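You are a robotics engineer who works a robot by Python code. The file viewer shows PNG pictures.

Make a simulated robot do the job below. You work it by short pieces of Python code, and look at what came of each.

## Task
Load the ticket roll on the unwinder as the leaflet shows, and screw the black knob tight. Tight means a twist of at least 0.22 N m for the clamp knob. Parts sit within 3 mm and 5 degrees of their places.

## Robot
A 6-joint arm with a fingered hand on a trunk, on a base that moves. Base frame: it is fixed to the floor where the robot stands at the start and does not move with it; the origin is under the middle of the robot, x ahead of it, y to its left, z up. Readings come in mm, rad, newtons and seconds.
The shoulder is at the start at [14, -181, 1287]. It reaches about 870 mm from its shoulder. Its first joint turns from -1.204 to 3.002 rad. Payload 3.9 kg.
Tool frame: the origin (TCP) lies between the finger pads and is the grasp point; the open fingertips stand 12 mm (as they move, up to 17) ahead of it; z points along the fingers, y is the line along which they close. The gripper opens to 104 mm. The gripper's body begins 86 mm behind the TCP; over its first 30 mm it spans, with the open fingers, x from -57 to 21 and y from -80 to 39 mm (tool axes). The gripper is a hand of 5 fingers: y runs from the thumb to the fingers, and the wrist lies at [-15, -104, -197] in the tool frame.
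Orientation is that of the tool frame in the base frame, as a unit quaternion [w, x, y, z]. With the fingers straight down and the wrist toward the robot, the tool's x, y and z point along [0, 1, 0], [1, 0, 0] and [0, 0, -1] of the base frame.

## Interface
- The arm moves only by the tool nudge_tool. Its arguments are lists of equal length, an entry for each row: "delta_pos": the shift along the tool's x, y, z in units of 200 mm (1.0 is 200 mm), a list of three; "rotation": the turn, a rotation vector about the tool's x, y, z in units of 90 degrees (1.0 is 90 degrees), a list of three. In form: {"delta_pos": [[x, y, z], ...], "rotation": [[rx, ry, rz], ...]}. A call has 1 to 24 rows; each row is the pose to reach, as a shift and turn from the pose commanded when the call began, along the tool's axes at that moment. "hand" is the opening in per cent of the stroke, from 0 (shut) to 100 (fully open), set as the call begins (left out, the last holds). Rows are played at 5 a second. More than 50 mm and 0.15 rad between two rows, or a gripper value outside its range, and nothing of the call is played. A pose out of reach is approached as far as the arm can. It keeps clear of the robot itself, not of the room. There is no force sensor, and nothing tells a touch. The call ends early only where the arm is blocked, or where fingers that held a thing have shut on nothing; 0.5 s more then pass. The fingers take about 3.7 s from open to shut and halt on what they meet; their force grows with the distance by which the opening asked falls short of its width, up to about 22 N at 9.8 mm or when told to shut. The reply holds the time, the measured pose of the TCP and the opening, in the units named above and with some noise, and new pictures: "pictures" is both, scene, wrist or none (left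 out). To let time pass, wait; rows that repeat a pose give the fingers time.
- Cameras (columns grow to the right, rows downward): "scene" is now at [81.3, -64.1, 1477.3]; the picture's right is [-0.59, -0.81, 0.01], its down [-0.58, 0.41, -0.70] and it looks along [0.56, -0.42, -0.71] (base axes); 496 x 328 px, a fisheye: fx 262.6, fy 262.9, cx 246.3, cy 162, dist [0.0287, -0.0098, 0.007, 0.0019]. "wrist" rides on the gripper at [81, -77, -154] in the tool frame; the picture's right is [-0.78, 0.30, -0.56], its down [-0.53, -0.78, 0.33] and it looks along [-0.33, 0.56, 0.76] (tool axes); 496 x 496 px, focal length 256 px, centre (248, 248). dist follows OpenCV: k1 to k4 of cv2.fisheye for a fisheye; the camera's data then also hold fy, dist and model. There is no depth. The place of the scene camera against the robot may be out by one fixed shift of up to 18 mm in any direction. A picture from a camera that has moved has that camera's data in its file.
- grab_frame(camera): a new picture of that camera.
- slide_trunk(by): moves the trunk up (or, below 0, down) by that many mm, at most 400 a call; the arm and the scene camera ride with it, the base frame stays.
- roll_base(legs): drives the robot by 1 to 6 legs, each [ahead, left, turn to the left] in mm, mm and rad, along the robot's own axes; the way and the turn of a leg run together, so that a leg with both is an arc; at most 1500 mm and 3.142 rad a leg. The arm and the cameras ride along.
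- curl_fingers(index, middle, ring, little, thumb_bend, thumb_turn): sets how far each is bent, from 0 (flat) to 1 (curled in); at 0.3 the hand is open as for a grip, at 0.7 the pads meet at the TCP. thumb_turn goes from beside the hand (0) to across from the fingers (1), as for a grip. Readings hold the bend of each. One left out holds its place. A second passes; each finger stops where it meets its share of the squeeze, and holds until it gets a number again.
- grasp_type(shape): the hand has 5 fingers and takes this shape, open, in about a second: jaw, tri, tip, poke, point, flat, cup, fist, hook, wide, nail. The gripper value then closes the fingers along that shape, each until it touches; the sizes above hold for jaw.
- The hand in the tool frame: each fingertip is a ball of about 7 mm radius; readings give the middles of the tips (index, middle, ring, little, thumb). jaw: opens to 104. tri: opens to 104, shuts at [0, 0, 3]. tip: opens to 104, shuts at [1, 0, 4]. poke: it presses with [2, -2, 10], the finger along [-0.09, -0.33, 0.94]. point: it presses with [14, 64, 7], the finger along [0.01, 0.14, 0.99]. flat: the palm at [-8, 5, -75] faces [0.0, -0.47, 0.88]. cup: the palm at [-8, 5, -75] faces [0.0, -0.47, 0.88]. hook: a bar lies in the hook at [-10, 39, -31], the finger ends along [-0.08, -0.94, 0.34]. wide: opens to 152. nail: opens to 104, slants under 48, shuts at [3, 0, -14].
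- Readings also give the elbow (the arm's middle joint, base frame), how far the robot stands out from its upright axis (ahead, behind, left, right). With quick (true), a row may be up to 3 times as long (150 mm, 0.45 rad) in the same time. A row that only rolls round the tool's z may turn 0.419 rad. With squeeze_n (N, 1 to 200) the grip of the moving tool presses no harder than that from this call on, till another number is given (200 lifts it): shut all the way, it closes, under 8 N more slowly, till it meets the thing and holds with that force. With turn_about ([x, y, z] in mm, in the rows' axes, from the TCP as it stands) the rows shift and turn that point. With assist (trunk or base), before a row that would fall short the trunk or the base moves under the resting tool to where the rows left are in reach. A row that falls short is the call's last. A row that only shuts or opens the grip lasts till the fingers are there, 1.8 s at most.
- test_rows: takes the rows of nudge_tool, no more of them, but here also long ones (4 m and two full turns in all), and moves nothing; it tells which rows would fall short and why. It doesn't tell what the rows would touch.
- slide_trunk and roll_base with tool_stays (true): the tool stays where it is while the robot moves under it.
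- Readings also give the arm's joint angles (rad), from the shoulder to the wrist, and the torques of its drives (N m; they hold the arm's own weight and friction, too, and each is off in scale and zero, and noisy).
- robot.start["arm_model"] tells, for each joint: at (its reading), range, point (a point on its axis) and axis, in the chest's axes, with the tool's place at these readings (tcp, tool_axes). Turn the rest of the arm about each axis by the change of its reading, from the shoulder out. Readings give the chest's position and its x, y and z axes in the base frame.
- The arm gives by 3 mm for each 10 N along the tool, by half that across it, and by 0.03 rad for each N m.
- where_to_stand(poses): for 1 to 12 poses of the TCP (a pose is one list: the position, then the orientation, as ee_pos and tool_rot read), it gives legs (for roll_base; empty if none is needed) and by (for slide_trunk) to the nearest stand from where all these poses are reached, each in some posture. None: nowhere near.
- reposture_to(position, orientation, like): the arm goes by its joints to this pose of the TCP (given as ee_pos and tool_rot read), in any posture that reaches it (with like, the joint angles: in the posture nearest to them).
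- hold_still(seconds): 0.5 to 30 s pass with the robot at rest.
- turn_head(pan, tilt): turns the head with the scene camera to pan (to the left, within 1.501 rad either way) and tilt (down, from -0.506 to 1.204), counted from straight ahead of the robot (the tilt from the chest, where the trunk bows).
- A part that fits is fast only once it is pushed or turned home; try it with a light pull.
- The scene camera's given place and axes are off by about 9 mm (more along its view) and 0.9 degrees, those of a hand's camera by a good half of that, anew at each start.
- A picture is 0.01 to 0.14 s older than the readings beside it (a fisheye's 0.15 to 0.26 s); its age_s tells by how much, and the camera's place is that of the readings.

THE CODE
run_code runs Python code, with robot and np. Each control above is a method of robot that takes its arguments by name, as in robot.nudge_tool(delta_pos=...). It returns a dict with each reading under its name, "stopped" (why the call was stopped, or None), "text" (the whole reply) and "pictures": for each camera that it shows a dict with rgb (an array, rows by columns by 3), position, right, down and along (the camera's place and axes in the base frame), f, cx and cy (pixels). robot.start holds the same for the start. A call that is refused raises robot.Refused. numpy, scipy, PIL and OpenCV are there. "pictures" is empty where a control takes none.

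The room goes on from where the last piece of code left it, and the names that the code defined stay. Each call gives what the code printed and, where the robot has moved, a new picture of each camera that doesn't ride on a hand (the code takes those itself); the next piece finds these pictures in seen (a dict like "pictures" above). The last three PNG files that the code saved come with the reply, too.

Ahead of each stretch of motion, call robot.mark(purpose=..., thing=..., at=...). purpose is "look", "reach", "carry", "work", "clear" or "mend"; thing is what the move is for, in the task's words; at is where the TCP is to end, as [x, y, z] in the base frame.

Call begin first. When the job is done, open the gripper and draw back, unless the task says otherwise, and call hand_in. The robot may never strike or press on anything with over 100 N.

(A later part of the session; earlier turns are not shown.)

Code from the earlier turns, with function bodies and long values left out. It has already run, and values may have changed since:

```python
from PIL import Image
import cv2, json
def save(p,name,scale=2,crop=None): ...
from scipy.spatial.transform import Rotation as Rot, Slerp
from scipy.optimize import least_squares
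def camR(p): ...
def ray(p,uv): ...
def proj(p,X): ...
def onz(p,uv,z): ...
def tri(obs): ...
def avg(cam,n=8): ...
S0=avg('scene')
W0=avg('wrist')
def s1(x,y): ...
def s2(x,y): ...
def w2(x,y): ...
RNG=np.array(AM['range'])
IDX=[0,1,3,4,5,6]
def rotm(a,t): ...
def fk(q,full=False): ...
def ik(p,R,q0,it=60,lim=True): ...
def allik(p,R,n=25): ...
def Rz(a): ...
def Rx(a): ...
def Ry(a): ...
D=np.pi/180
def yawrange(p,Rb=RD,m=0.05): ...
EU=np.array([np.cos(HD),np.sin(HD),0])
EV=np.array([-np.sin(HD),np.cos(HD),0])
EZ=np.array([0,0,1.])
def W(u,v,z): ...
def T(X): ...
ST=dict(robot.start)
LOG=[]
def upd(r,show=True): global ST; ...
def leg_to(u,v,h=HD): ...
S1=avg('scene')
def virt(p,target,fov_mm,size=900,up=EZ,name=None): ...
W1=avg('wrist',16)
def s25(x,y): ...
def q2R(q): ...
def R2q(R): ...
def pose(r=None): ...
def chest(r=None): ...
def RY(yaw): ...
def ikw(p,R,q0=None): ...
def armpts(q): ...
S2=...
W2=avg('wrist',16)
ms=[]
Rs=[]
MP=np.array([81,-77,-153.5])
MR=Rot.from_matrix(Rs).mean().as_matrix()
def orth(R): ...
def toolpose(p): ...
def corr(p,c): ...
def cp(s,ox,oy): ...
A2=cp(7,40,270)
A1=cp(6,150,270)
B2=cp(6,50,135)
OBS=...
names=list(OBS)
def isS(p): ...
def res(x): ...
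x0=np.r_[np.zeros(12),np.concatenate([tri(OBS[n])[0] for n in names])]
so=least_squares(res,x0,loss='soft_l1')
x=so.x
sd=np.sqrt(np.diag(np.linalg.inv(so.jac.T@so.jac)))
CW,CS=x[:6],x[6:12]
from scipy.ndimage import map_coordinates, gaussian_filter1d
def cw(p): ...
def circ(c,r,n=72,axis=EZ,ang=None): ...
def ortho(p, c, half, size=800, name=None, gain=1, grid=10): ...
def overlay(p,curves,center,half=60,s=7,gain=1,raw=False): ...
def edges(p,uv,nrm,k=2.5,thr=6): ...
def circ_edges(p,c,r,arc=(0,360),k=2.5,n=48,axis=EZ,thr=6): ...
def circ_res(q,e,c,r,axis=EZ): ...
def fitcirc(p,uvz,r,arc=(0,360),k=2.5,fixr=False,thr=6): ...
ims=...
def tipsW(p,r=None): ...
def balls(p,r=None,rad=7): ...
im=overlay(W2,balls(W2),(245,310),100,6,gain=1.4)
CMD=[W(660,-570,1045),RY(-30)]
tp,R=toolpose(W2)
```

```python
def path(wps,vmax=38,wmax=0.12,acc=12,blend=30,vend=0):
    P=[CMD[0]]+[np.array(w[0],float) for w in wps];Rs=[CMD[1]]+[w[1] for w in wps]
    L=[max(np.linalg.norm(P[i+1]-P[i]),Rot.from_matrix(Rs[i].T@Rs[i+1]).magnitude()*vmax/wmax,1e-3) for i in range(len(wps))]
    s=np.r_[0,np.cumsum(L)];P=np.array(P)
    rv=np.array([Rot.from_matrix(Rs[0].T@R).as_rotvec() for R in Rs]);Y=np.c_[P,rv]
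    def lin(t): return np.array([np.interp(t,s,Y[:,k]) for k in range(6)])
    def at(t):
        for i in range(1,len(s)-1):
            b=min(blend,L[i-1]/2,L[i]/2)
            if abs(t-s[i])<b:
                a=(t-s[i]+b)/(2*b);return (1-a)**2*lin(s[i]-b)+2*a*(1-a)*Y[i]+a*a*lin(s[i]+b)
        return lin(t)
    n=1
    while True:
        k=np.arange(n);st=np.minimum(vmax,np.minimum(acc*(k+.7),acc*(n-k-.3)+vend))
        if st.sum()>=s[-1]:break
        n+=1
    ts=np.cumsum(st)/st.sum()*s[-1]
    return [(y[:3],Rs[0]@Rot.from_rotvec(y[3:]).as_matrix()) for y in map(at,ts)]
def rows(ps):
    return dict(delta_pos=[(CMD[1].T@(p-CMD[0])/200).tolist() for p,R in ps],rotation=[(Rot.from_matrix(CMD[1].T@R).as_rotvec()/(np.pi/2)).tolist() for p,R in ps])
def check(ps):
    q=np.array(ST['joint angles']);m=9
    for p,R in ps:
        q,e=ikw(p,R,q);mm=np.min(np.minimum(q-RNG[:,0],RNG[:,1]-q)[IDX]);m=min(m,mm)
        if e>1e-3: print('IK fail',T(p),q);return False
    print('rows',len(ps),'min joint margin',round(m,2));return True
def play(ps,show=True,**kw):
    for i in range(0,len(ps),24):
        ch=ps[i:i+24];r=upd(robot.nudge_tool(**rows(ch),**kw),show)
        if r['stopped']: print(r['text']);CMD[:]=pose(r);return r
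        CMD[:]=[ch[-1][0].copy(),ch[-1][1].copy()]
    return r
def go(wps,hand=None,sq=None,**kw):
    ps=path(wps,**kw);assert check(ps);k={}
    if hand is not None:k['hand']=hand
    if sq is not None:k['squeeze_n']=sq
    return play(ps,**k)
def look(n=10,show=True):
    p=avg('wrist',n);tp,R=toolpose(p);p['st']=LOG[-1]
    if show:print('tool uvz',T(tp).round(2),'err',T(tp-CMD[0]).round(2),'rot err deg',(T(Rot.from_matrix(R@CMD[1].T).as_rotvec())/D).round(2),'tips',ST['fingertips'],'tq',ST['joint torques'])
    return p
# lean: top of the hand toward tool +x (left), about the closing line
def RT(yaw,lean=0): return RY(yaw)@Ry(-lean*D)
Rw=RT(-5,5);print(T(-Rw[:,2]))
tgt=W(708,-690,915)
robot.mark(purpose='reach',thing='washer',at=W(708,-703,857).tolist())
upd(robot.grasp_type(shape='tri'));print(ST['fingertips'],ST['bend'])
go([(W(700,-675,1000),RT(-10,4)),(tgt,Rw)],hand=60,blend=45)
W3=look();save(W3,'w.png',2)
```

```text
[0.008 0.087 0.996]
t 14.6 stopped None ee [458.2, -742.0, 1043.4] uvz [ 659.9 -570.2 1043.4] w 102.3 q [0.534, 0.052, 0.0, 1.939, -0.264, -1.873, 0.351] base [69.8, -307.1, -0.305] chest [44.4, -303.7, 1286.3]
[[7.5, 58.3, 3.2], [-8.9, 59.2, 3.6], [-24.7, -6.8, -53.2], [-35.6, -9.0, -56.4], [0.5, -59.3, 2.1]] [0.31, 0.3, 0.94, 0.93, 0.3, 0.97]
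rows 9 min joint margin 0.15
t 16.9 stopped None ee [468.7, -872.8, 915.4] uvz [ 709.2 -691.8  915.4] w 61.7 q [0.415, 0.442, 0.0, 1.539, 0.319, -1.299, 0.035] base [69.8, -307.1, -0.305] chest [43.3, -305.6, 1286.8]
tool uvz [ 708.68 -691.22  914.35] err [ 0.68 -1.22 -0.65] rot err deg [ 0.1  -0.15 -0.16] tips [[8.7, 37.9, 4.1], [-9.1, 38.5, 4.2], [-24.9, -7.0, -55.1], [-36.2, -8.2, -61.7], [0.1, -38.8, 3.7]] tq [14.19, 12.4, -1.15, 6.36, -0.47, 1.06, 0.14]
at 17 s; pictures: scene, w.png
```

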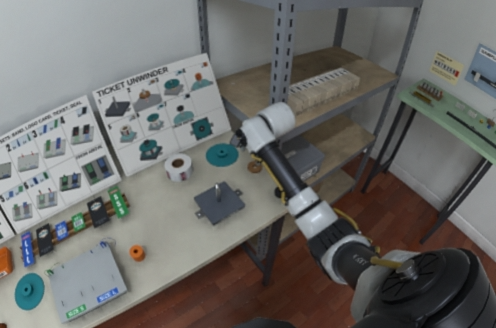

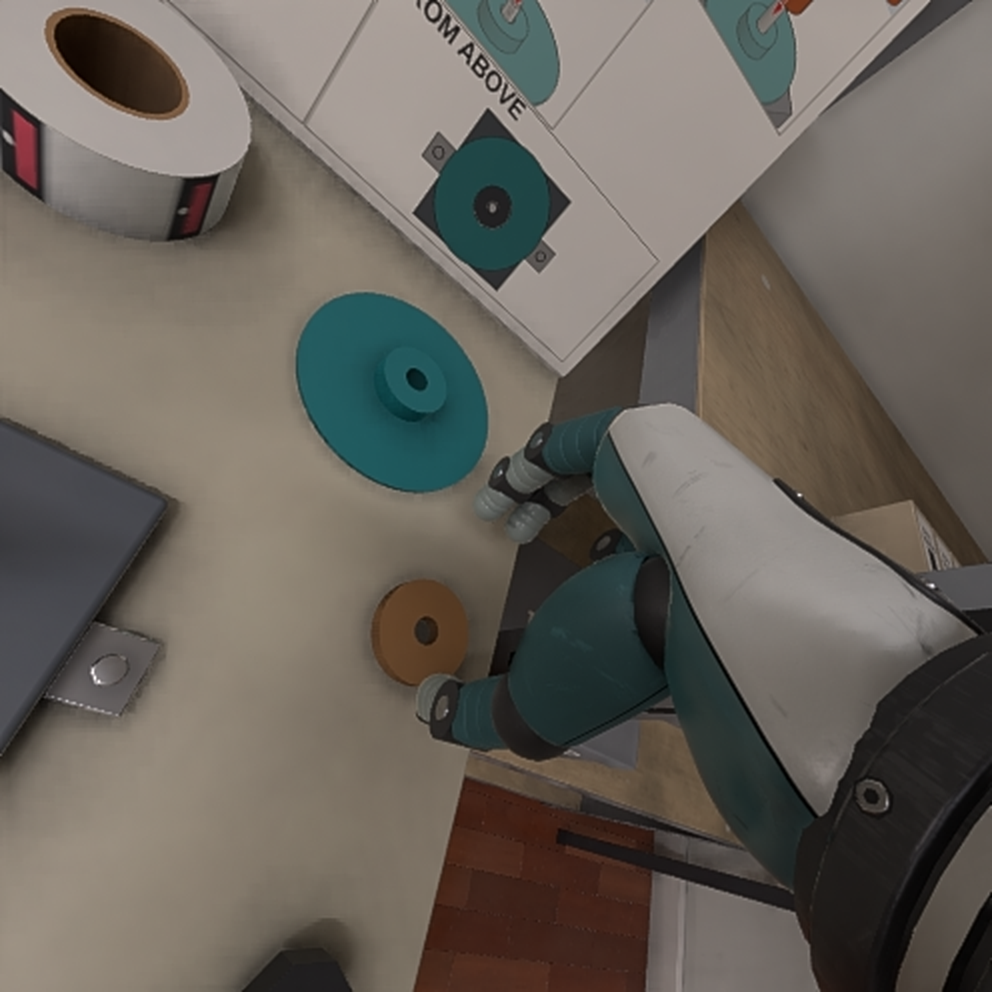

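```python
OBS['boltR'].append((W3,w2(109,668)));OBS['pFR'].append((W3,w2(168,501)));OBS['leafBR'].append((W3,w2(565,376)))
OBS['disc2'].append((W3,w2(416.5,379)));OBS['washer'].append((W3,w2(426.5,631)))
OBS['labove']=[(W2,B2(948,66)),(W3,w2(492.5,207.5))]
OBS['lline']=[(W2,B2(540,79)),(W3,w2(304,122))]
OBS['lline2']=[(W2,B2(1186,271)),(W3,w2(562,361))]
OBS['lline3']=[(W2,B2(1307,20)),(W3,w2(658,262))]
PTS={n:tri([(cw(p),uv) for p,uv in OBS[n]]) for n in OBS}
for n in ['boltR','pFR','leafBR','disc2','washer','labove','lline','lline2','lline3']:print(n,T(PTS[n][0]).round(1),PTS[n][1])
PTS={n:v[0] for n,v in PTS.items()}
PAR=dict(zt=840,wu=708.3,wv=-705.3,wz=848.5,wr=24,wh=6.4,du=824,dv=-651.3,dz=843,dr=58.4,hz=857,hh=6.4,ru=839.5,rv=-494.5,rz=882,rr=44,rh=21.3)
CIR=[(W2,'wu','wv','wz','wh',(0,360)),(W2,'wu','wv','wz','wr',(-150,10)),(W2,'wu','wv','zt','wr',(40,180)),
(W3,'wu','wv','wz','wh',(0,360)),(W3,'wu','wv','wz','wr',(-130,20)),(W3,'wu','wv','zt','wr',(45,170)),
(W2,'du','dv','dz','dr',(-120,30)),(W2,'du','dv','zt','dr',(60,210)),(W2,'du','dv','hz','hh',(0,360)),
(W3,'du','dv','dz','dr',(-90,60)),(W3,'du','dv','zt','dr',(90,230)),(W3,'du','dv','hz','hh',(0,360)),
(W1,'du','dv','dz','dr',(-50,30)),(W1,'du','dv','zt','dr',(50,130)),
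(W2,'ru','rv','rz','rr',(-90,80)),(W2,'ru','rv','rz','rh',(0,360)),(W3,'ru','rv','rz','rh',(0,360)),(W1,'ru','rv','rz','rh',(-30,210)),(W3,'ru','rv','zt','rr',(170,260))]
def bundle(k=2.0,verbose=True):
    global CW,CS
    names=list(OBS);keys=list(PAR)
    for n in names:
        if n not in PTS:PTS[n]=tri([(cw(p),uv) for p,uv in OBS[n]])[0]
    E=[circ_edges(p,W(PAR[a],PAR[b],PAR[c]),PAR[r],arc,k,24) for p,a,b,c,r,arc in CIR]
    def res(x):
        c1,c2=x[:6],x[6:12];P=dict(zip(keys,x[12:]));X=x[12+len(keys):].reshape(-1,3);r=[c1[:3]/4,c1[3:]/0.5,c2[:3]/12,c2[3:]/0.8];cache={}
        def cc(p):
            if id(p) not in cache: cache[id(p)]=corr(p,c2 if isS(p) else c1)
            return cache[id(p)]
        for n,Xi in zip(names,X):
            for p,uv in OBS[n]: r.append((proj(cc(p),Xi)[0]-uv)/0.4)
        for (p,a,b,c,rr,arc),e in zip(CIR,E):
            if len(e): r.append(circ_res(cc(p),e,W(P[a],P[b],P[c]),P[rr])/0.5)
        return np.concatenate(r)
    x0=np.r_[CW,CS,[PAR[k] for k in keys],np.concatenate([PTS[n] for n in names])]
    so=least_squares(res,x0,loss='soft_l1',max_nfev=15);x=so.x;sd=np.sqrt(np.diag(np.linalg.pinv(so.jac.T@so.jac)))
    CW,CS=x[:6],x[6:12];PAR.update(zip(keys,x[12:]));PTS.update(zip(names,x[12+len(keys):].reshape(-1,3)))
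    if verbose:print(CW,sd[:6],'\n',CS,np.std(so.fun),[len(e) for e in E]);print({k:(round(float(PAR[k]),2),round(float(s),1)) for k,s in zip(keys,sd[12:])})
bundle(2.5,False);bundle(1.2)
for n in ['sptop','boltL','boltR','pFL','pFR','pNL','pNR','knob','orange','discL']:print(n,T(PTS[n]).round(1))
im=overlay(W3,balls(W3)+[circ(W(PAR['wu'],PAR['wv'],PAR[z]),PAR[r]) for z,r in(('wz','wr'),('zt','wr'),('wz','wh'))],(240,300),70,8,gain=1.4);Image.fromarray(im).save('a.png')
```

```text
boltR [ 654.1 -601.   843.9] [array([ 0.5, -0.2]), array([-0.7,  0.6]), array([ 0.1, -2. ])]
pFR [ 708.8 -588.3  853.3] [array([0.1, 0. ]), array([-0.1,  0.3]), array([-0.1, -0. ]), array([ 0.2, -0.9])]
leafBR [ 923.8 -757.1  842.7] [array([-0.4, -0.3]), array([1.1, 0.4]), array([-1.1,  0.7])]
disc2 [ 825.9 -652.4  854.8] [array([-0.2,  0.2]), array([0. , 0.2]), array([0.5, 0.6]), array([ 0.3, -0.5]), array([-0.1, -0.9])]
washer [ 707.6 -704.3  851.8] [array([ 0.2, -0.1]), array([0.3, 0.3]), array([0.4, 0.3]), array([-1. , -2.5])]
labove [ 944.7 -643.2  885.5] [array([ 0.3, -0.1]), array([-0.5,  0. ])]
lline [ 924.8 -540.3  854.5] [array([ 0.1, -0.1]), array([-0.2,  0. ])]
lline2 [ 925.3 -746.1  852. ] [array([-0.,  0.]), array([0., 0.])]
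lline3 [ 968.5 -746.3  928.3] [array([ 0.5, -0.1]), array([-0.6, -0.1])]
[ 4.035 -4.355 -4.085 -0.42   1.177 -0.36 ] [3.074 1.466 3.748 0.07  0.095 0.13 ] 
 [-16.002  -3.052   2.262   0.047   0.434   0.063] 0.6028132028256453 [24, 24, 24, 24, 23, 24, 24, 24, 24, 24, 24, 24, 19, 24, 24, 20, 17, 24, 23]
{'zt': (850.38, 5.2), 'wu': (707.78, 0.7), 'wv': (-707.0, 0.6), 'wz': (857.95, 5.2), 'wr': (24.25, 0.2), 'wh': (6.4, 0.1), 'du': (822.64, 0.8), 'dv': (-653.0, 0.7), 'dz': (854.05, 5.1), 'dr': (57.06, 0.2), 'hz': (865.87, 5.1), 'hh': (6.28, 0.1), 'ru': (840.25, 0.7), 'rv': (-497.8, 0.7), 'rz': (888.62, 5.2), 'rr': (44.02, 0.2), 'rh': (21.24, 0.1)}
sptop [ 654.6 -534.6  940.9]
boltL [ 654.9 -467.4  850.9]
boltR [ 654.9 -601.5  856.2]
pFL [ 709.  -481.2  862.7]
pFR [ 709.  -589.1  863.7]
pNL [ 600.2 -481.3  863.1]
pNR [ 600.5 -588.3  865. ]
knob [ 574.  -698.8  869.7]
orange [ 633.3 -262.8  878.7]
discL [694.7  94.2 865.2]
crop origin 170 230 scale 8
at 17 s; pictures: a.png
```

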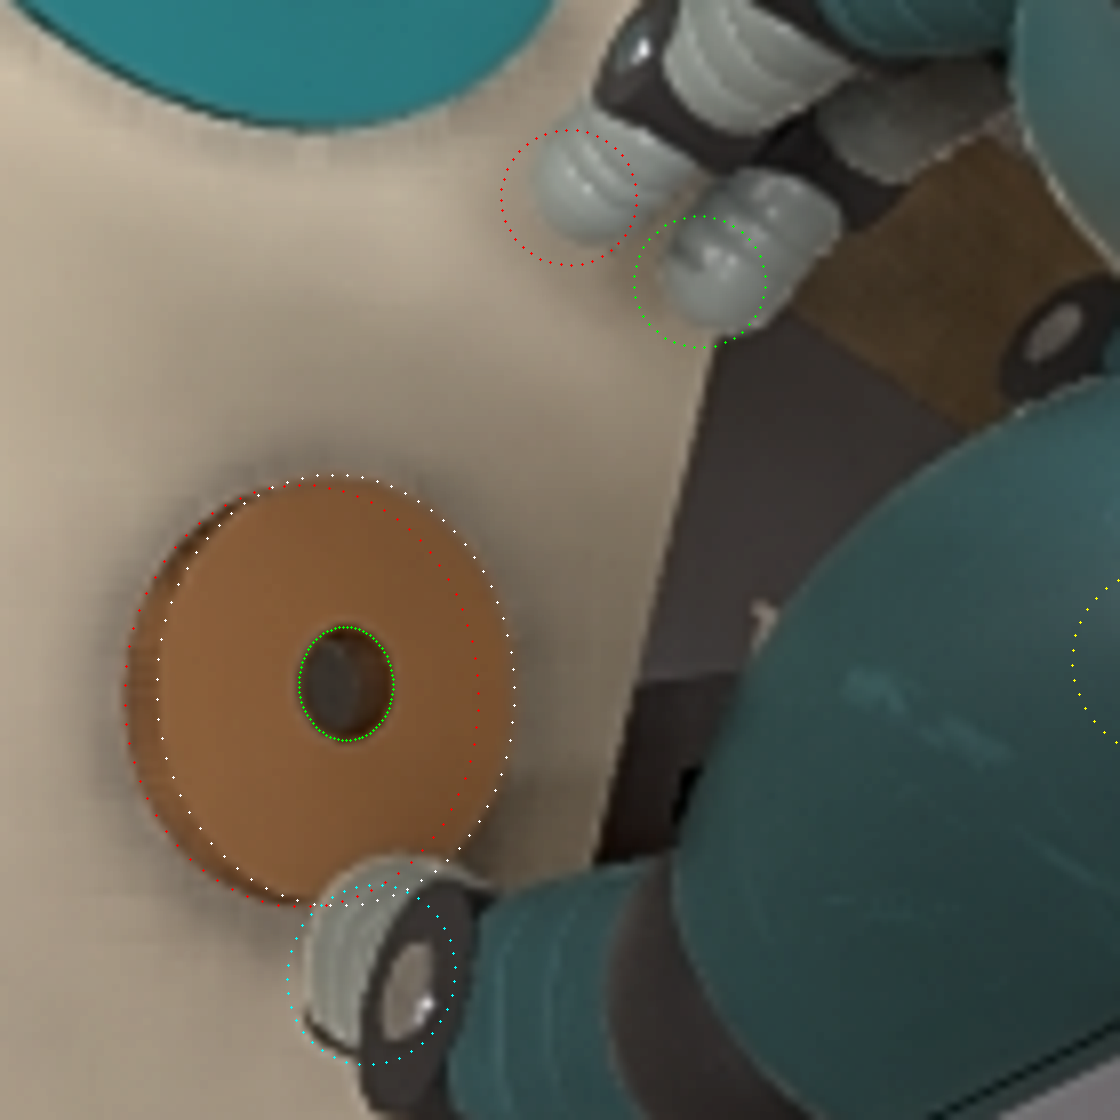

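```python
F3=cp(8,170,230);F2=cp(6,145,210)
FING=[(W3,[8.7,37.9,4.1],F3(594,183),0.5),(W3,[-9.1,38.5,4.2],F3(724,271),0.5),(W3,[0.1,-38.8,3.7],F3(388,952),0.8),(W2,[6.2,58.6,2.9],F2(661,150),1.0),(W2,[-10.9,58.2,4.0],F2(742,216),1.0),(W2,[0.5,-59.3,2.1],F2(386,1040),1.0)]
def bundle(k=2.0,verbose=True):
    global CW,CS
    names=list(OBS);keys=list(PAR)
    for n in names:
        if n not in PTS:PTS[n]=tri([(cw(p),uv) for p,uv in OBS[n]])[0]
    E=[circ_edges(p,W(PAR[a],PAR[b],PAR[c]),PAR[r],arc,k,24) for p,a,b,c,r,arc in CIR]
    FW=[toolpose(p)[0]+toolpose(p)[1]@t for p,t,uv,s in FING]
    def res(x):
        c1,c2=x[:6],x[6:12];P=dict(zip(keys,x[12:]));X=x[12+len(keys):].reshape(-1,3);r=[c1[:3]/4,c1[3:]/0.6,c2[:3]/12,c2[3:]/0.8];cache={}
        def cc(p):
            if id(p) not in cache: cache[id(p)]=corr(p,c2 if isS(p) else c1)
            return cache[id(p)]
        for (p,t,uv,s),Xi in zip(FING,FW): r.append((proj(cc(p),Xi)[0]-uv)/s)
        for n,Xi in zip(names,X):
            for p,uv in OBS[n]: r.append((proj(cc(p),Xi)[0]-uv)/0.4)
        for (p,a,b,c,rr,arc),e in zip(CIR,E):
            if len(e): r.append(circ_res(cc(p),e,W(P[a],P[b],P[c]),P[rr])/0.5)
        return np.concatenate(r)
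    x0=np.r_[CW,CS,[PAR[k] for k in keys],np.concatenate([PTS[n] for n in names])]
    so=least_squares(res,x0,loss='soft_l1',max_nfev=30);x=so.x;sd=np.sqrt(np.diag(np.linalg.pinv(so.jac.T@so.jac)))
    CW,CS=x[:6],x[6:12];PAR.update(zip(keys,x[12:]));PTS.update(zip(names,x[12+len(keys):].reshape(-1,3)))
    if verbose:print(CW,sd[:6],'\n',CS,np.std(so.fun),'fing',so.fun[12:12+2*len(FING)].round(1));print({k:(round(float(PAR[k]),2),round(float(s),1)) for k,s in zip(keys,sd[12:])})
bundle(1.2)
for n in ['sptop','boltL','boltR','pFL','pFR','pNL','pNR','knob','orange','discL','tableFR']:print(n,T(PTS[n]).round(1))
```

```text
[ 1.282 -2.602 -0.842 -0.385  1.276 -0.254] [0.299 0.373 0.534 0.046 0.05  0.07 ] 
 [-15.578   0.987   5.312   0.128   0.414   0.13 ] 0.6282439790059241 fing [-0.3 -0.   0.1 -0.6  1.7  2.9 -0.9  0.  -0.6  0.6 -0.5  1.4]
{'zt': (845.79, 0.7), 'wu': (707.76, 0.3), 'wv': (-707.56, 0.4), 'wz': (853.27, 0.8), 'wr': (24.33, 0.2), 'wh': (6.42, 0.1), 'du': (822.84, 0.4), 'dv': (-653.64, 0.3), 'dz': (849.8, 0.8), 'dr': (57.08, 0.2), 'hz': (861.44, 0.7), 'hh': (6.29, 0.1), 'ru': (840.71, 0.3), 'rv': (-498.26, 0.4), 'rz': (884.07, 0.6), 'rr': (44.05, 0.2), 'rh': (21.35, 0.1)}
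sptop [ 654.6 -534.6  936.4]
boltL [ 655.2 -467.6  846.4]
boltR [ 655.  -601.8  851.4]
pFL [ 709.2 -481.4  858.3]
pFR [ 709.2 -589.5  859. ]
pNL [ 600.5 -481.4  858.4]
pNR [ 600.6 -588.4  860.4]
knob [ 573.9 -698.8  865.1]
orange [ 633.7 -262.9  874.2]
discL [695.1  93.9 861.1]
tableFR [ 522.7 -752.9  843.6]
at 17 s; pictures: none, as the robot has not moved
```

```python
def vplane(p,v,u0=640,u1=800,z0=780,z1=1200,s=2):
    q=cw(p);uu,zz=np.meshgrid(np.arange(u1,u0,-1/s),np.arange(z1,z0,-1/s))
    X=uu[...,None]*EU+v*EV+zz[...,None]*EZ
    uv=proj(q,X.reshape(-1,3)).reshape(*uu.shape,2).astype(np.float32)
    im=cv2.remap(p['rgb'],uv[...,0],uv[...,1],cv2.INTER_CUBIC);im=np.clip(im*1.5,0,255).astype(np.uint8)
    im[::10,::20*s]=(255,255,0);return im
Image.fromarray(np.hstack([vplane(p,-772) for p in(S0,S2,W2,W3)])).save('a.png')
```

```text
at 17 s; pictures: a.png
```

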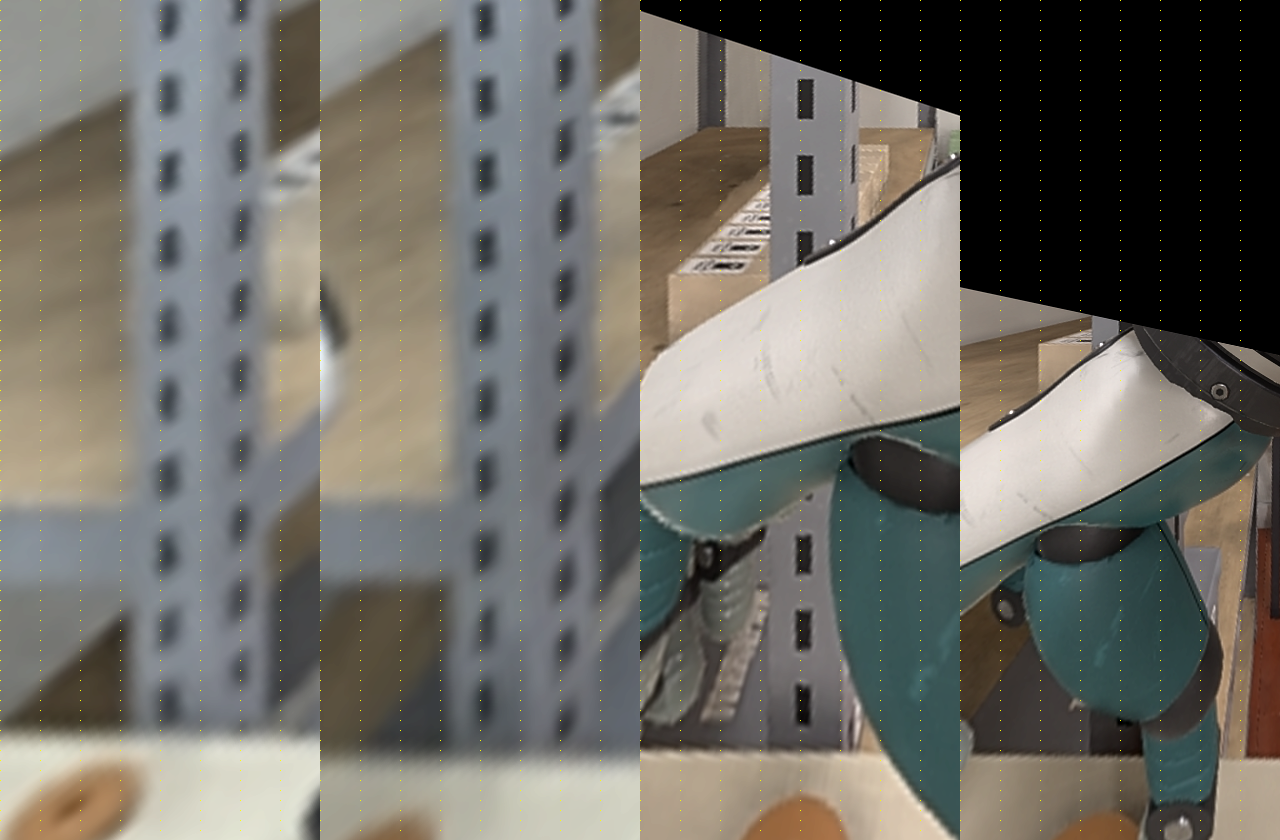

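```python
Rw=RT(0,1.5)
tgt=W(707.0,-706.6,857.3)
robot.mark(purpose='reach',thing='washer',at=tgt.tolist())
go([(W(707,-706.6,880),Rw),(tgt,Rw)],vmax=16,acc=5,blend=15)
W4=look()
print(fitcirc(W4,(PAR['wu'],PAR['wv'],PAR['wz']),6.4),fitcirc(W4,(PAR['wu'],PAR['wv'],PAR['zt']),24.3,(40,150)))
im=overlay(W4,balls(W4)+[circ(W(PAR['wu'],PAR['wv'],PAR[z]),PAR[r]) for z,r in(('wz','wr'),('zt','wr'),('wz','wh'))],(240,300),70,7,gain=1.4);Image.fromarray(im).save('a.png')
```

```text
rows 7 min joint margin 0.72
t 18.7 stopped None ee [462.3, -886.6, 862.3] uvz [ 707.2 -706.9  862.3] w 61.3 q [0.394, 0.485, 0.0, 1.377, 0.494, -1.127, -0.112] base [69.8, -307.1, -0.305] chest [42.3, -304.0, 1287.0]
tool uvz [ 705.96 -706.55  860.65] err [-1.04  0.05  3.35] rot err deg [-0.23 -0.24 -0.08] tips [[8.7, 37.9, 4.1], [-9.1, 38.5, 4.2], [-24.9, -7.0, -55.1], [-36.2, -8.2, -61.7], [0.1, -38.8, 3.7]] tq [10.4, 10.29, -1.3, 4.01, 0.02, -0.12, 0.08]
[ 707.01 -706.12  853.27    6.51   48.      0.09] [ 706.93 -706.56  845.79   24.75   48.      0.11]
crop origin 170 230 scale 7
at 19 s; pictures: scene, a.png
```

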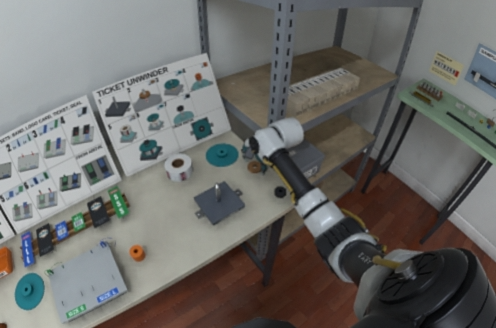

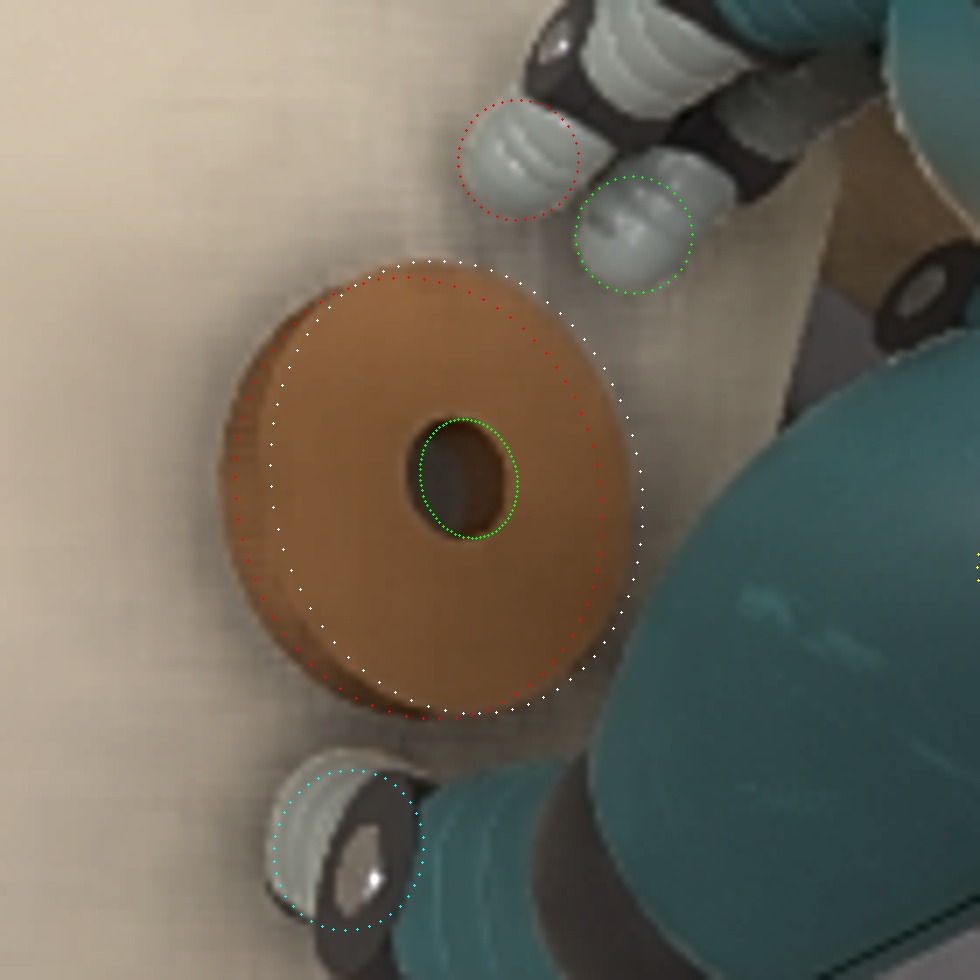

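```python
W4b=look()
for z in (849,851,853.3,856,858):
    print(z,[fitcirc(p,(PAR['wu'],PAR['wv'],z),6.4,k=4).tolist() for p in (W2,W3,W4b)])
for z in(853.3,):
  for p in (W2,W3,W4b):
    q=cw(p);c=fitcirc(p,(PAR['wu'],PAR['wv'],z),6.4,k=4)
    e1=circ_edges(p,W(c[0],c[1],z),24.3,(-120,15));e2=circ_edges(p,W(c[0],c[1],z-8),24.3,(45,170));e3=circ_edges(p,W(c[0],c[1],z),6.4)
    s=least_squares(lambda x:np.r_[circ_res(q,e1,W(x[0],x[1],z),x[2]),circ_res(q,e2,W(x[0],x[1],z-x[3]),x[2]),circ_res(q,e3,W(x[0],x[1],z),x[4])],[c[0],c[1],24,8,6.4],loss='cauchy',f_scale=.2);print(s.x,np.std(s.fun))
print('disc',[fitcirc(p,(PAR['du'],PAR['dv'],PAR['hz']),6.3,k=4).tolist() for p in (W2,W3,W4b)])
save(W4b,'w.png',2);S4=avg('scene');save(S4,'s.png',8,(200,100,320,210))
```

```text
tool uvz [ 705.96 -706.55  860.65] err [-1.04  0.05  3.35] rot err deg [-0.23 -0.24 -0.08] tips [[8.7, 37.9, 4.1], [-9.1, 38.5, 4.2], [-24.9, -7.0, -55.1], [-36.2, -8.2, -61.7], [0.1, -38.8, 3.7]] tq [10.4, 10.29, -1.3, 4.01, 0.02, -0.12, 0.08]
849 [[708.82, -710.54, 849.0, 6.35, 48.0, 0.1], [709.12, -709.91, 849.0, 6.59, 48.0, 0.09], [709.05, -708.4, 849.0, 6.69, 48.0, 0.1]]
851 [[708.41, -709.11, 851.0, 6.32, 48.0, 0.1], [708.5, -708.79, 851.0, 6.53, 48.0, 0.09], [708.09, -707.33, 851.0, 6.61, 48.0, 0.1]]
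853.3 [[707.93, -707.47, 853.3, 6.27, 48.0, 0.11], [707.78, -707.51, 853.3, 6.45, 48.0, 0.09], [706.99, -706.1, 853.3, 6.52, 48.0, 0.1]]
856 [[707.38, -705.54, 856.0, 6.22, 48.0, 0.1], [706.92, -705.98, 856.0, 6.36, 48.0, 0.09], [705.7, -704.65, 856.0, 6.41, 48.0, 0.09]]
858 [[706.97, -704.13, 858.0, 6.19, 48.0, 0.11], [706.3, -704.87, 858.0, 6.32, 48.0, 0.09], [704.74, -703.57, 858.0, 6.32, 48.0, 0.1]]
[ 707.892 -707.558   24.257    7.348    6.266] 0.14092207225489106
[ 707.745 -707.563   24.27     7.767    6.47 ] 0.13920541731816843
[ 707.003 -706.105   24.249    7.834    6.519] 0.16924300714110677
disc [[822.87, -653.58, 861.44, 6.15, 48.0, 0.1], [822.84, -653.63, 861.44, 6.35, 48.0, 0.07], [821.88, -652.52, 861.44, 6.35, 48.0, 0.08]]
at 19 s; pictures: w.png, s.png
```

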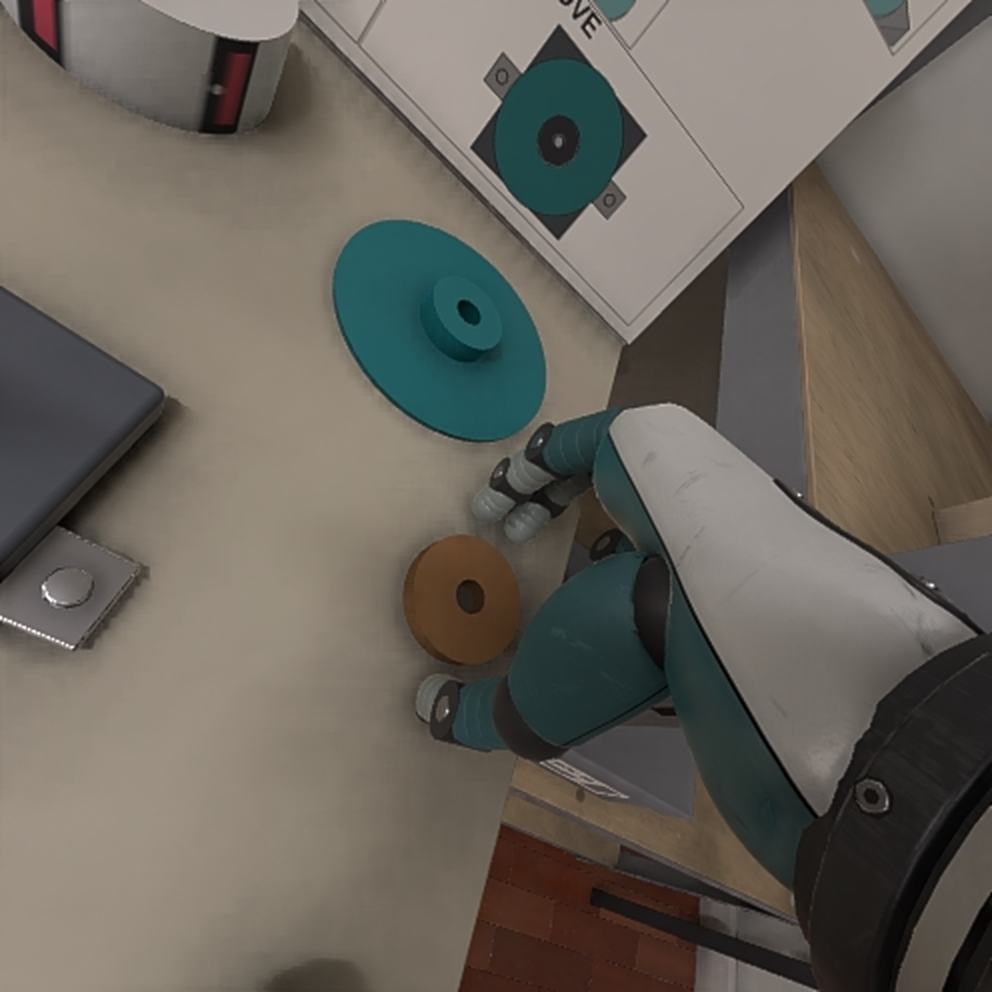

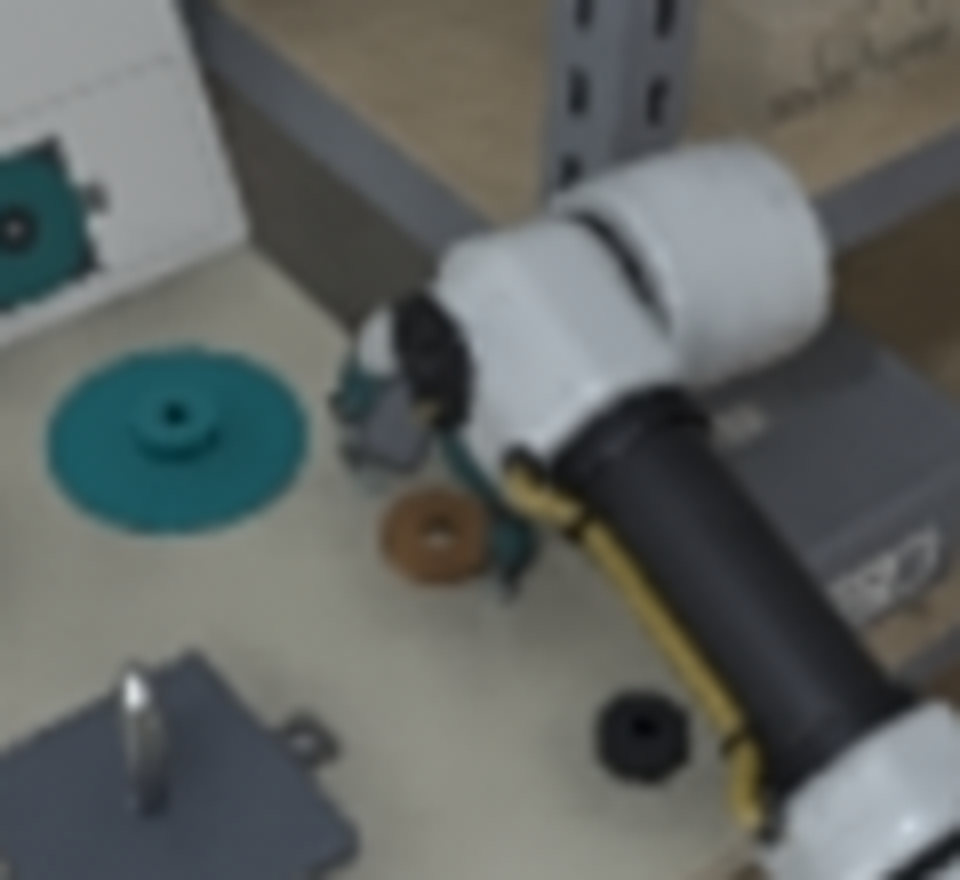

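```python
tgt=W(707.2,-706.6,861.0)
robot.mark(purpose='reach',thing='washer',at=tgt.tolist())
play([(tgt,Rw)]*4,hand=0,squeeze_n=10)
W5=look();print(ST['text'])
print(fitcirc(W5,(PAR['wu'],PAR['wv'],PAR['wz']),6.4,k=4))
im=overlay(W5,balls(W5),(240,300),70,7,gain=1.4);Image.fromarray(im).save('a.png')
```

```text
t 20.0 stopped None ee [462.6, -886.3, 862.8] uvz [ 707.4 -706.5  862.8] w 42.7 q [0.393, 0.487, 0.0, 1.384, 0.496, -1.133, -0.108] base [69.9, -307.1, -0.305] chest [42.0, -303.7, 1287.1]
tool uvz [ 708.73 -705.98  861.99] err [1.53 0.62 0.99] rot err deg [-0.01 -0.15  0.02] tips [[8.7, 27.2, 3.8], [-9.0, 25.9, 4.0], [-24.9, -7.0, -55.1], [-36.2, -8.2, -61.7], [-0.3, -32.9, 3.4]] tq [11.39, 13.09, -1.44, 5.16, -0.36, 0.31, 0.07]
time: 20.0
ee_pos: [462.6, -886.3, 862.8]
tool_rot: [0.01, 0.806, 0.591, -0.009]
gripper_width: 42.7
shape: tri
bend: [0.54, 0.55, 0.95, 0.96, 0.51, 1.0]
fingertips: [[8.7, 27.2, 3.8], [-9.0, 25.9, 4.0], [-24.9, -7.0, -55.1], [-36.2, -8.2, -61.7], [-0.3, -32.9, 3.4]]
joint angles: [0.393, 0.487, 0.0, 1.384, 0.496, -1.133, -0.108]
joint torques: [11.39, 13.09, -1.44, 5.16, -0.36, 0.31, 0.07]
elbow: [109.0, -673.7, 1028.5]
joints allow a turn about the tool's z of: [2.094, -1.047]
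trunk travel left (down, up): [-390.0, 67.0]
robot x, y, heading: [69.9, -307.1, -0.305]
stands out: [613.0, 318.0, 284.0, 491.0]
chest position: [42.0, -303.7, 1287.1]
chest axes: [[0.953, -0.3028, -0.014], [0.3029, 0.953, 0.0031], [0.0124, -0.0071, 0.9999]]
head pan, tilt: [-0.627, 0.78]
[ 709.3  -706.07  853.27    6.53   48.      0.1 ]
crop origin 170 230 scale 7
at 20 s; pictures: scene, a.png
```

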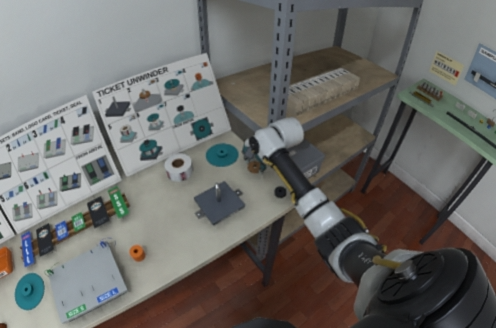

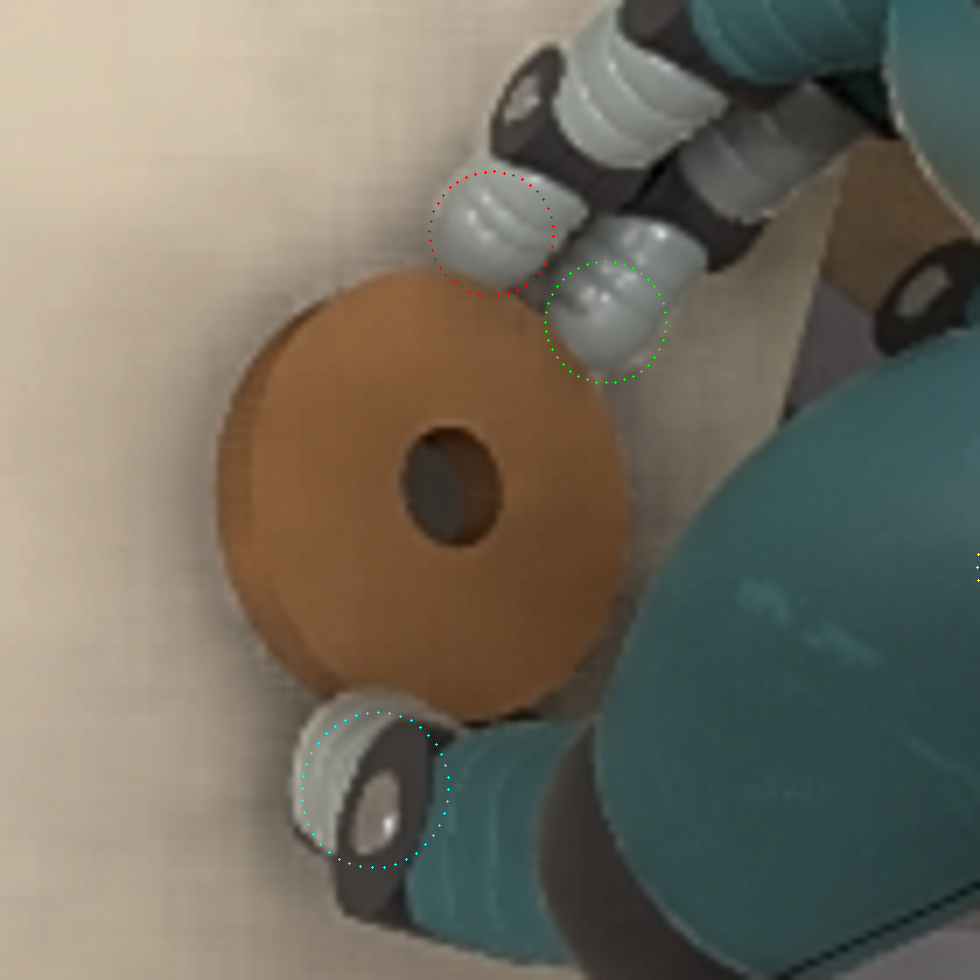

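```python
robot.mark(purpose='carry',thing='washer',at=W(654.6,-534,876).tolist())
go([(W(707,-705,885),Rw),(W(690,-660,960),Rw),(W(657,-574,966),Rw)],vmax=32,acc=7,blend=30)
W6=look()
save(W6,'w.png',2)
im=overlay(W6,balls(W6)+[circ(PTS['sptop']+[0,0,4.5],4)],(215,300),80,7,gain=1.4);Image.fromarray(im).save('a.png')
```

```text
rows 11 min joint margin 0.41
t 21.4 stopped stopped in row 5: the held thing left the tool; the commanded pose is now the measured one ee [459.3, -854.9, 928.7] uvz [ 694.8 -677.5  928.7] w 18.8 q [0.377, 0.506, 0.0, 1.632, 0.473, -1.34, 0.014] base [69.8, -307.1, -0.305] chest [41.8, -303.4, 1287.1]
time: 21.4
ee_pos: [459.3, -854.9, 928.7]
tool_rot: [0.009, 0.806, 0.591, -0.012]
gripper_width: 18.8
shape: tri
bend: [0.63, 0.65, 0.95, 0.96, 0.62, 1.0]
fingertips: [[8.7, 15.3, 4.5], [-9.3, 14.3, 3.7], [-25.6, -6.7, -56.3], [-37.6, -8.3, -61.6], [-0.5, -16.7, 3.0]]
joint angles: [0.377, 0.506, 0.0, 1.632, 0.473, -1.34, 0.014]
joint torques: [13.99, 12.38, -0.97, 5.59, -0.38, 0.88, 0.03]
elbow: [103.5, -676.6, 1028.4]
joints allow a turn about the tool's z of: [2.443, -1.396]
trunk travel left (down, up): [-390.0, 67.0]
robot x, y, heading: [69.8, -307.1, -0.305]
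stands out: [592.0, 318.0, 284.0, 463.0]
chest position: [41.8, -303.4, 1287.1]
chest axes: [[0.9529, -0.3028, -0.0138], [0.3029, 0.953, 0.0029], [0.0123, -0.007, 0.9999]]
head pan, tilt: [-0.627, 0.78]
stopped in row 5: the held thing left the tool; the commanded pose is now the measured one
tool uvz [ 695.03 -679.32  927.77] err [ 0.2  -1.81 -0.93] rot err deg [ 0.11  0.17 -0.03] tips [[8.7, 15.3, 4.5], [-9.3, 14.3, 3.7], [-25.6, -6.7, -56.3], [-37.6, -8.3, -61.6], [-0.5, -16.7, 3.0]] tq [13.99, 12.38, -0.97, 5.59, -0.38, 0.88, 0.03]
crop origin 135 220 scale 7
at 22 s; pictures: scene, w.png, a.png
```

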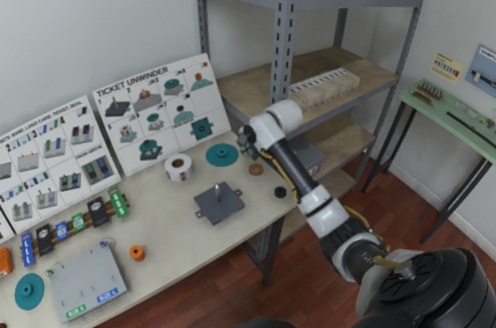

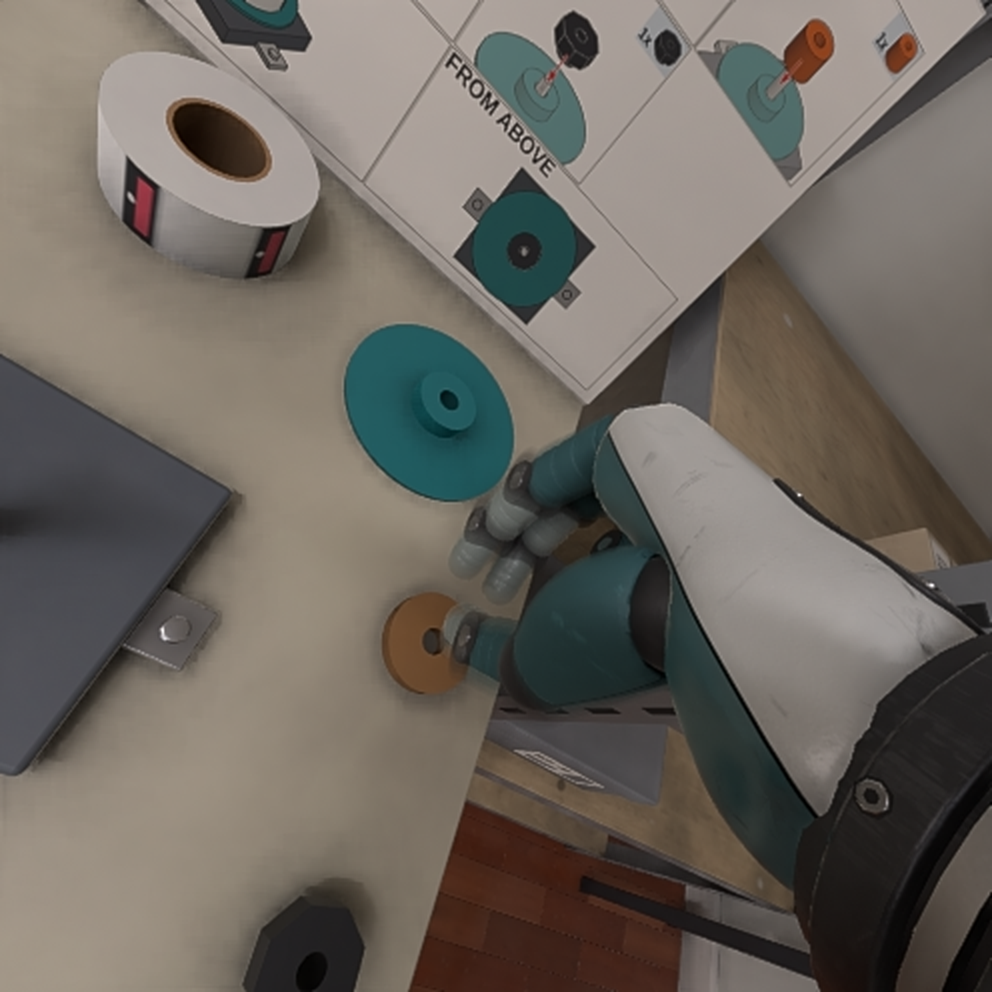

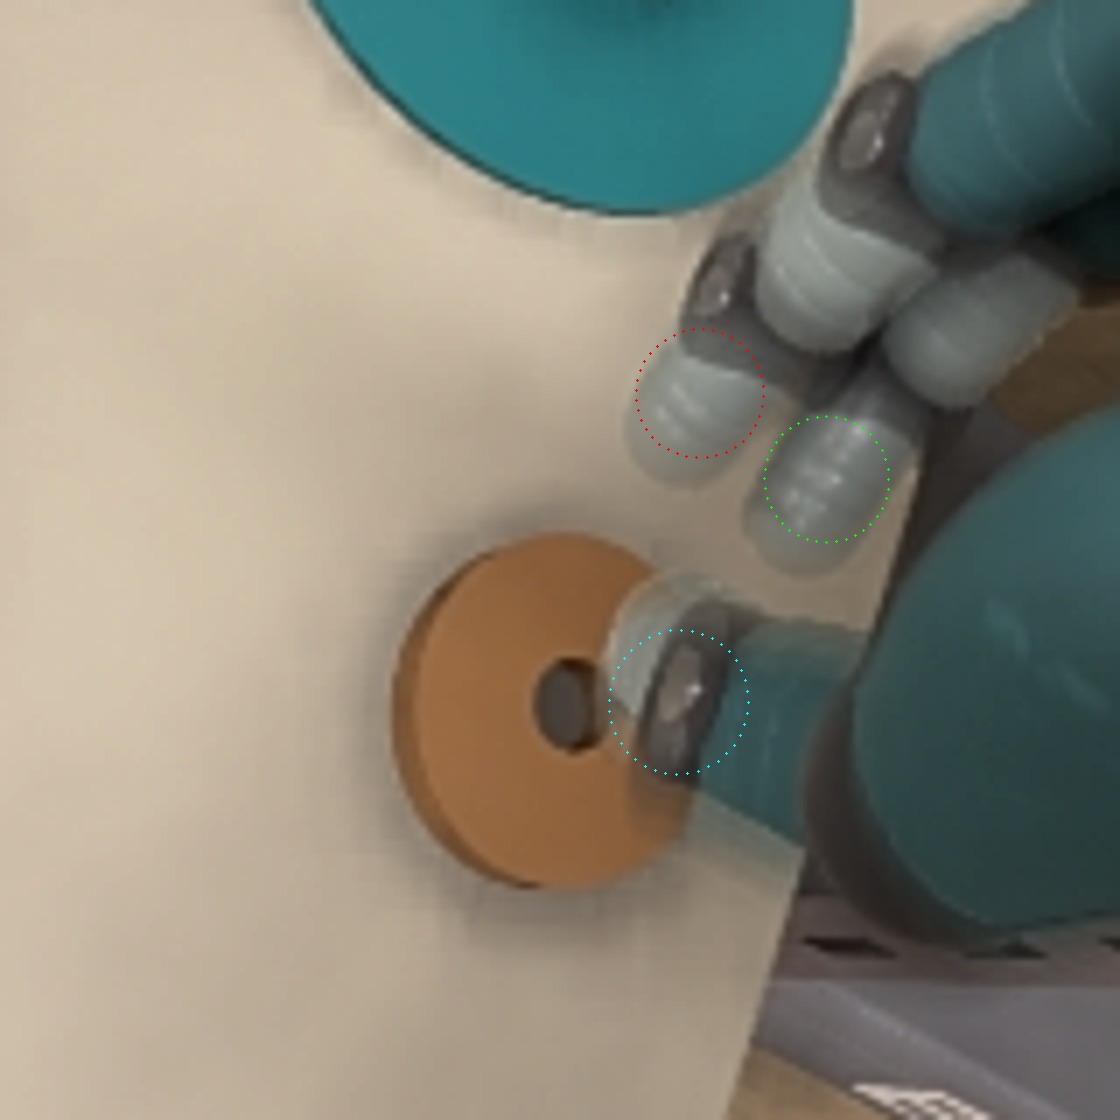

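```python
W6=look();print(fitcirc(W6,(707,-706,853.3),24.3,(-30,30),k=5),T(onz(cw(W6),cp(7,135,220)(570,705),853.3)))
Rw=RT(0,0)
robot.mark(purpose='mend',thing='washer',at=W(706,-705,850).tolist())
upd(robot.grasp_type(shape='nail'));print(ST['fingertips'],ST['bend'])
go([(W(705,-702,885),Rw)],hand=54,vmax=12,acc=5)
W7=look();print(ST['bend'])
im=overlay(W7,balls(W7),(240,300),70,8,gain=1.5);Image.fromarray(im).save('a.png')
```

```text
tool uvz [ 694.99 -679.12  927.6 ] err [ 0.17 -1.6  -1.1 ] rot err deg [ 0.12  0.19 -0.05] tips [[8.7, 15.3, 4.5], [-9.3, 14.3, 3.7], [-25.6, -6.7, -56.3], [-37.6, -8.3, -61.6], [-0.5, -16.7, 3.0]] tq [13.99, 12.38, -0.97, 5.59, -0.38, 0.88, 0.03]
[-11465.34   -549.51    853.3   12199.06      1.        0.  ] [ 696.397 -702.798  853.3  ]
t 22.8 stopped None ee [460.8, -856.6, 928.9] uvz [ 696.8 -678.7  928.9] w 99.8 q [0.379, 0.506, 0.0, 1.63, 0.476, -1.34, 0.012] base [69.8, -307.1, -0.305] chest [42.0, -303.9, 1287.1]
[[0.3, 58.8, 3.8], [-8.2, -6.3, -44.1], [-25.6, -6.7, -56.3], [-37.6, -8.3, -61.6], [0.3, -57.0, 2.1]] [0.31, 0.91, 0.95, 0.96, 0.32, 0.97]
rows 7 min joint margin 0.68
t 24.7 stopped None ee [462.8, -883.1, 885.0] uvz [ 706.6 -703.4  885. ] w 56.0 q [0.398, 0.511, 0.0, 1.442, 0.529, -1.192, -0.075] base [69.8, -307.1, -0.305] chest [42.0, -304.1, 1287.1]
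tool uvz [ 707.15 -702.06  884.5 ] err [ 2.15 -0.06 -0.5 ] rot err deg [-0.31 -0.11 -0.04] tips [[-0.5, 34.2, -8.3], [-8.9, -3.9, -46.9], [-24.7, -6.9, -55.2], [-35.9, -8.1, -62.3], [1.0, -36.0, -8.7]] tq [14.6, 12.83, -1.14, 5.92, -0.5, 0.95, 0.08]
[0.54, 0.93, 0.95, 0.96, 0.38, 1.0]
crop origin 170 230 scale 8
at 25 s; pictures: scene, a.png
```

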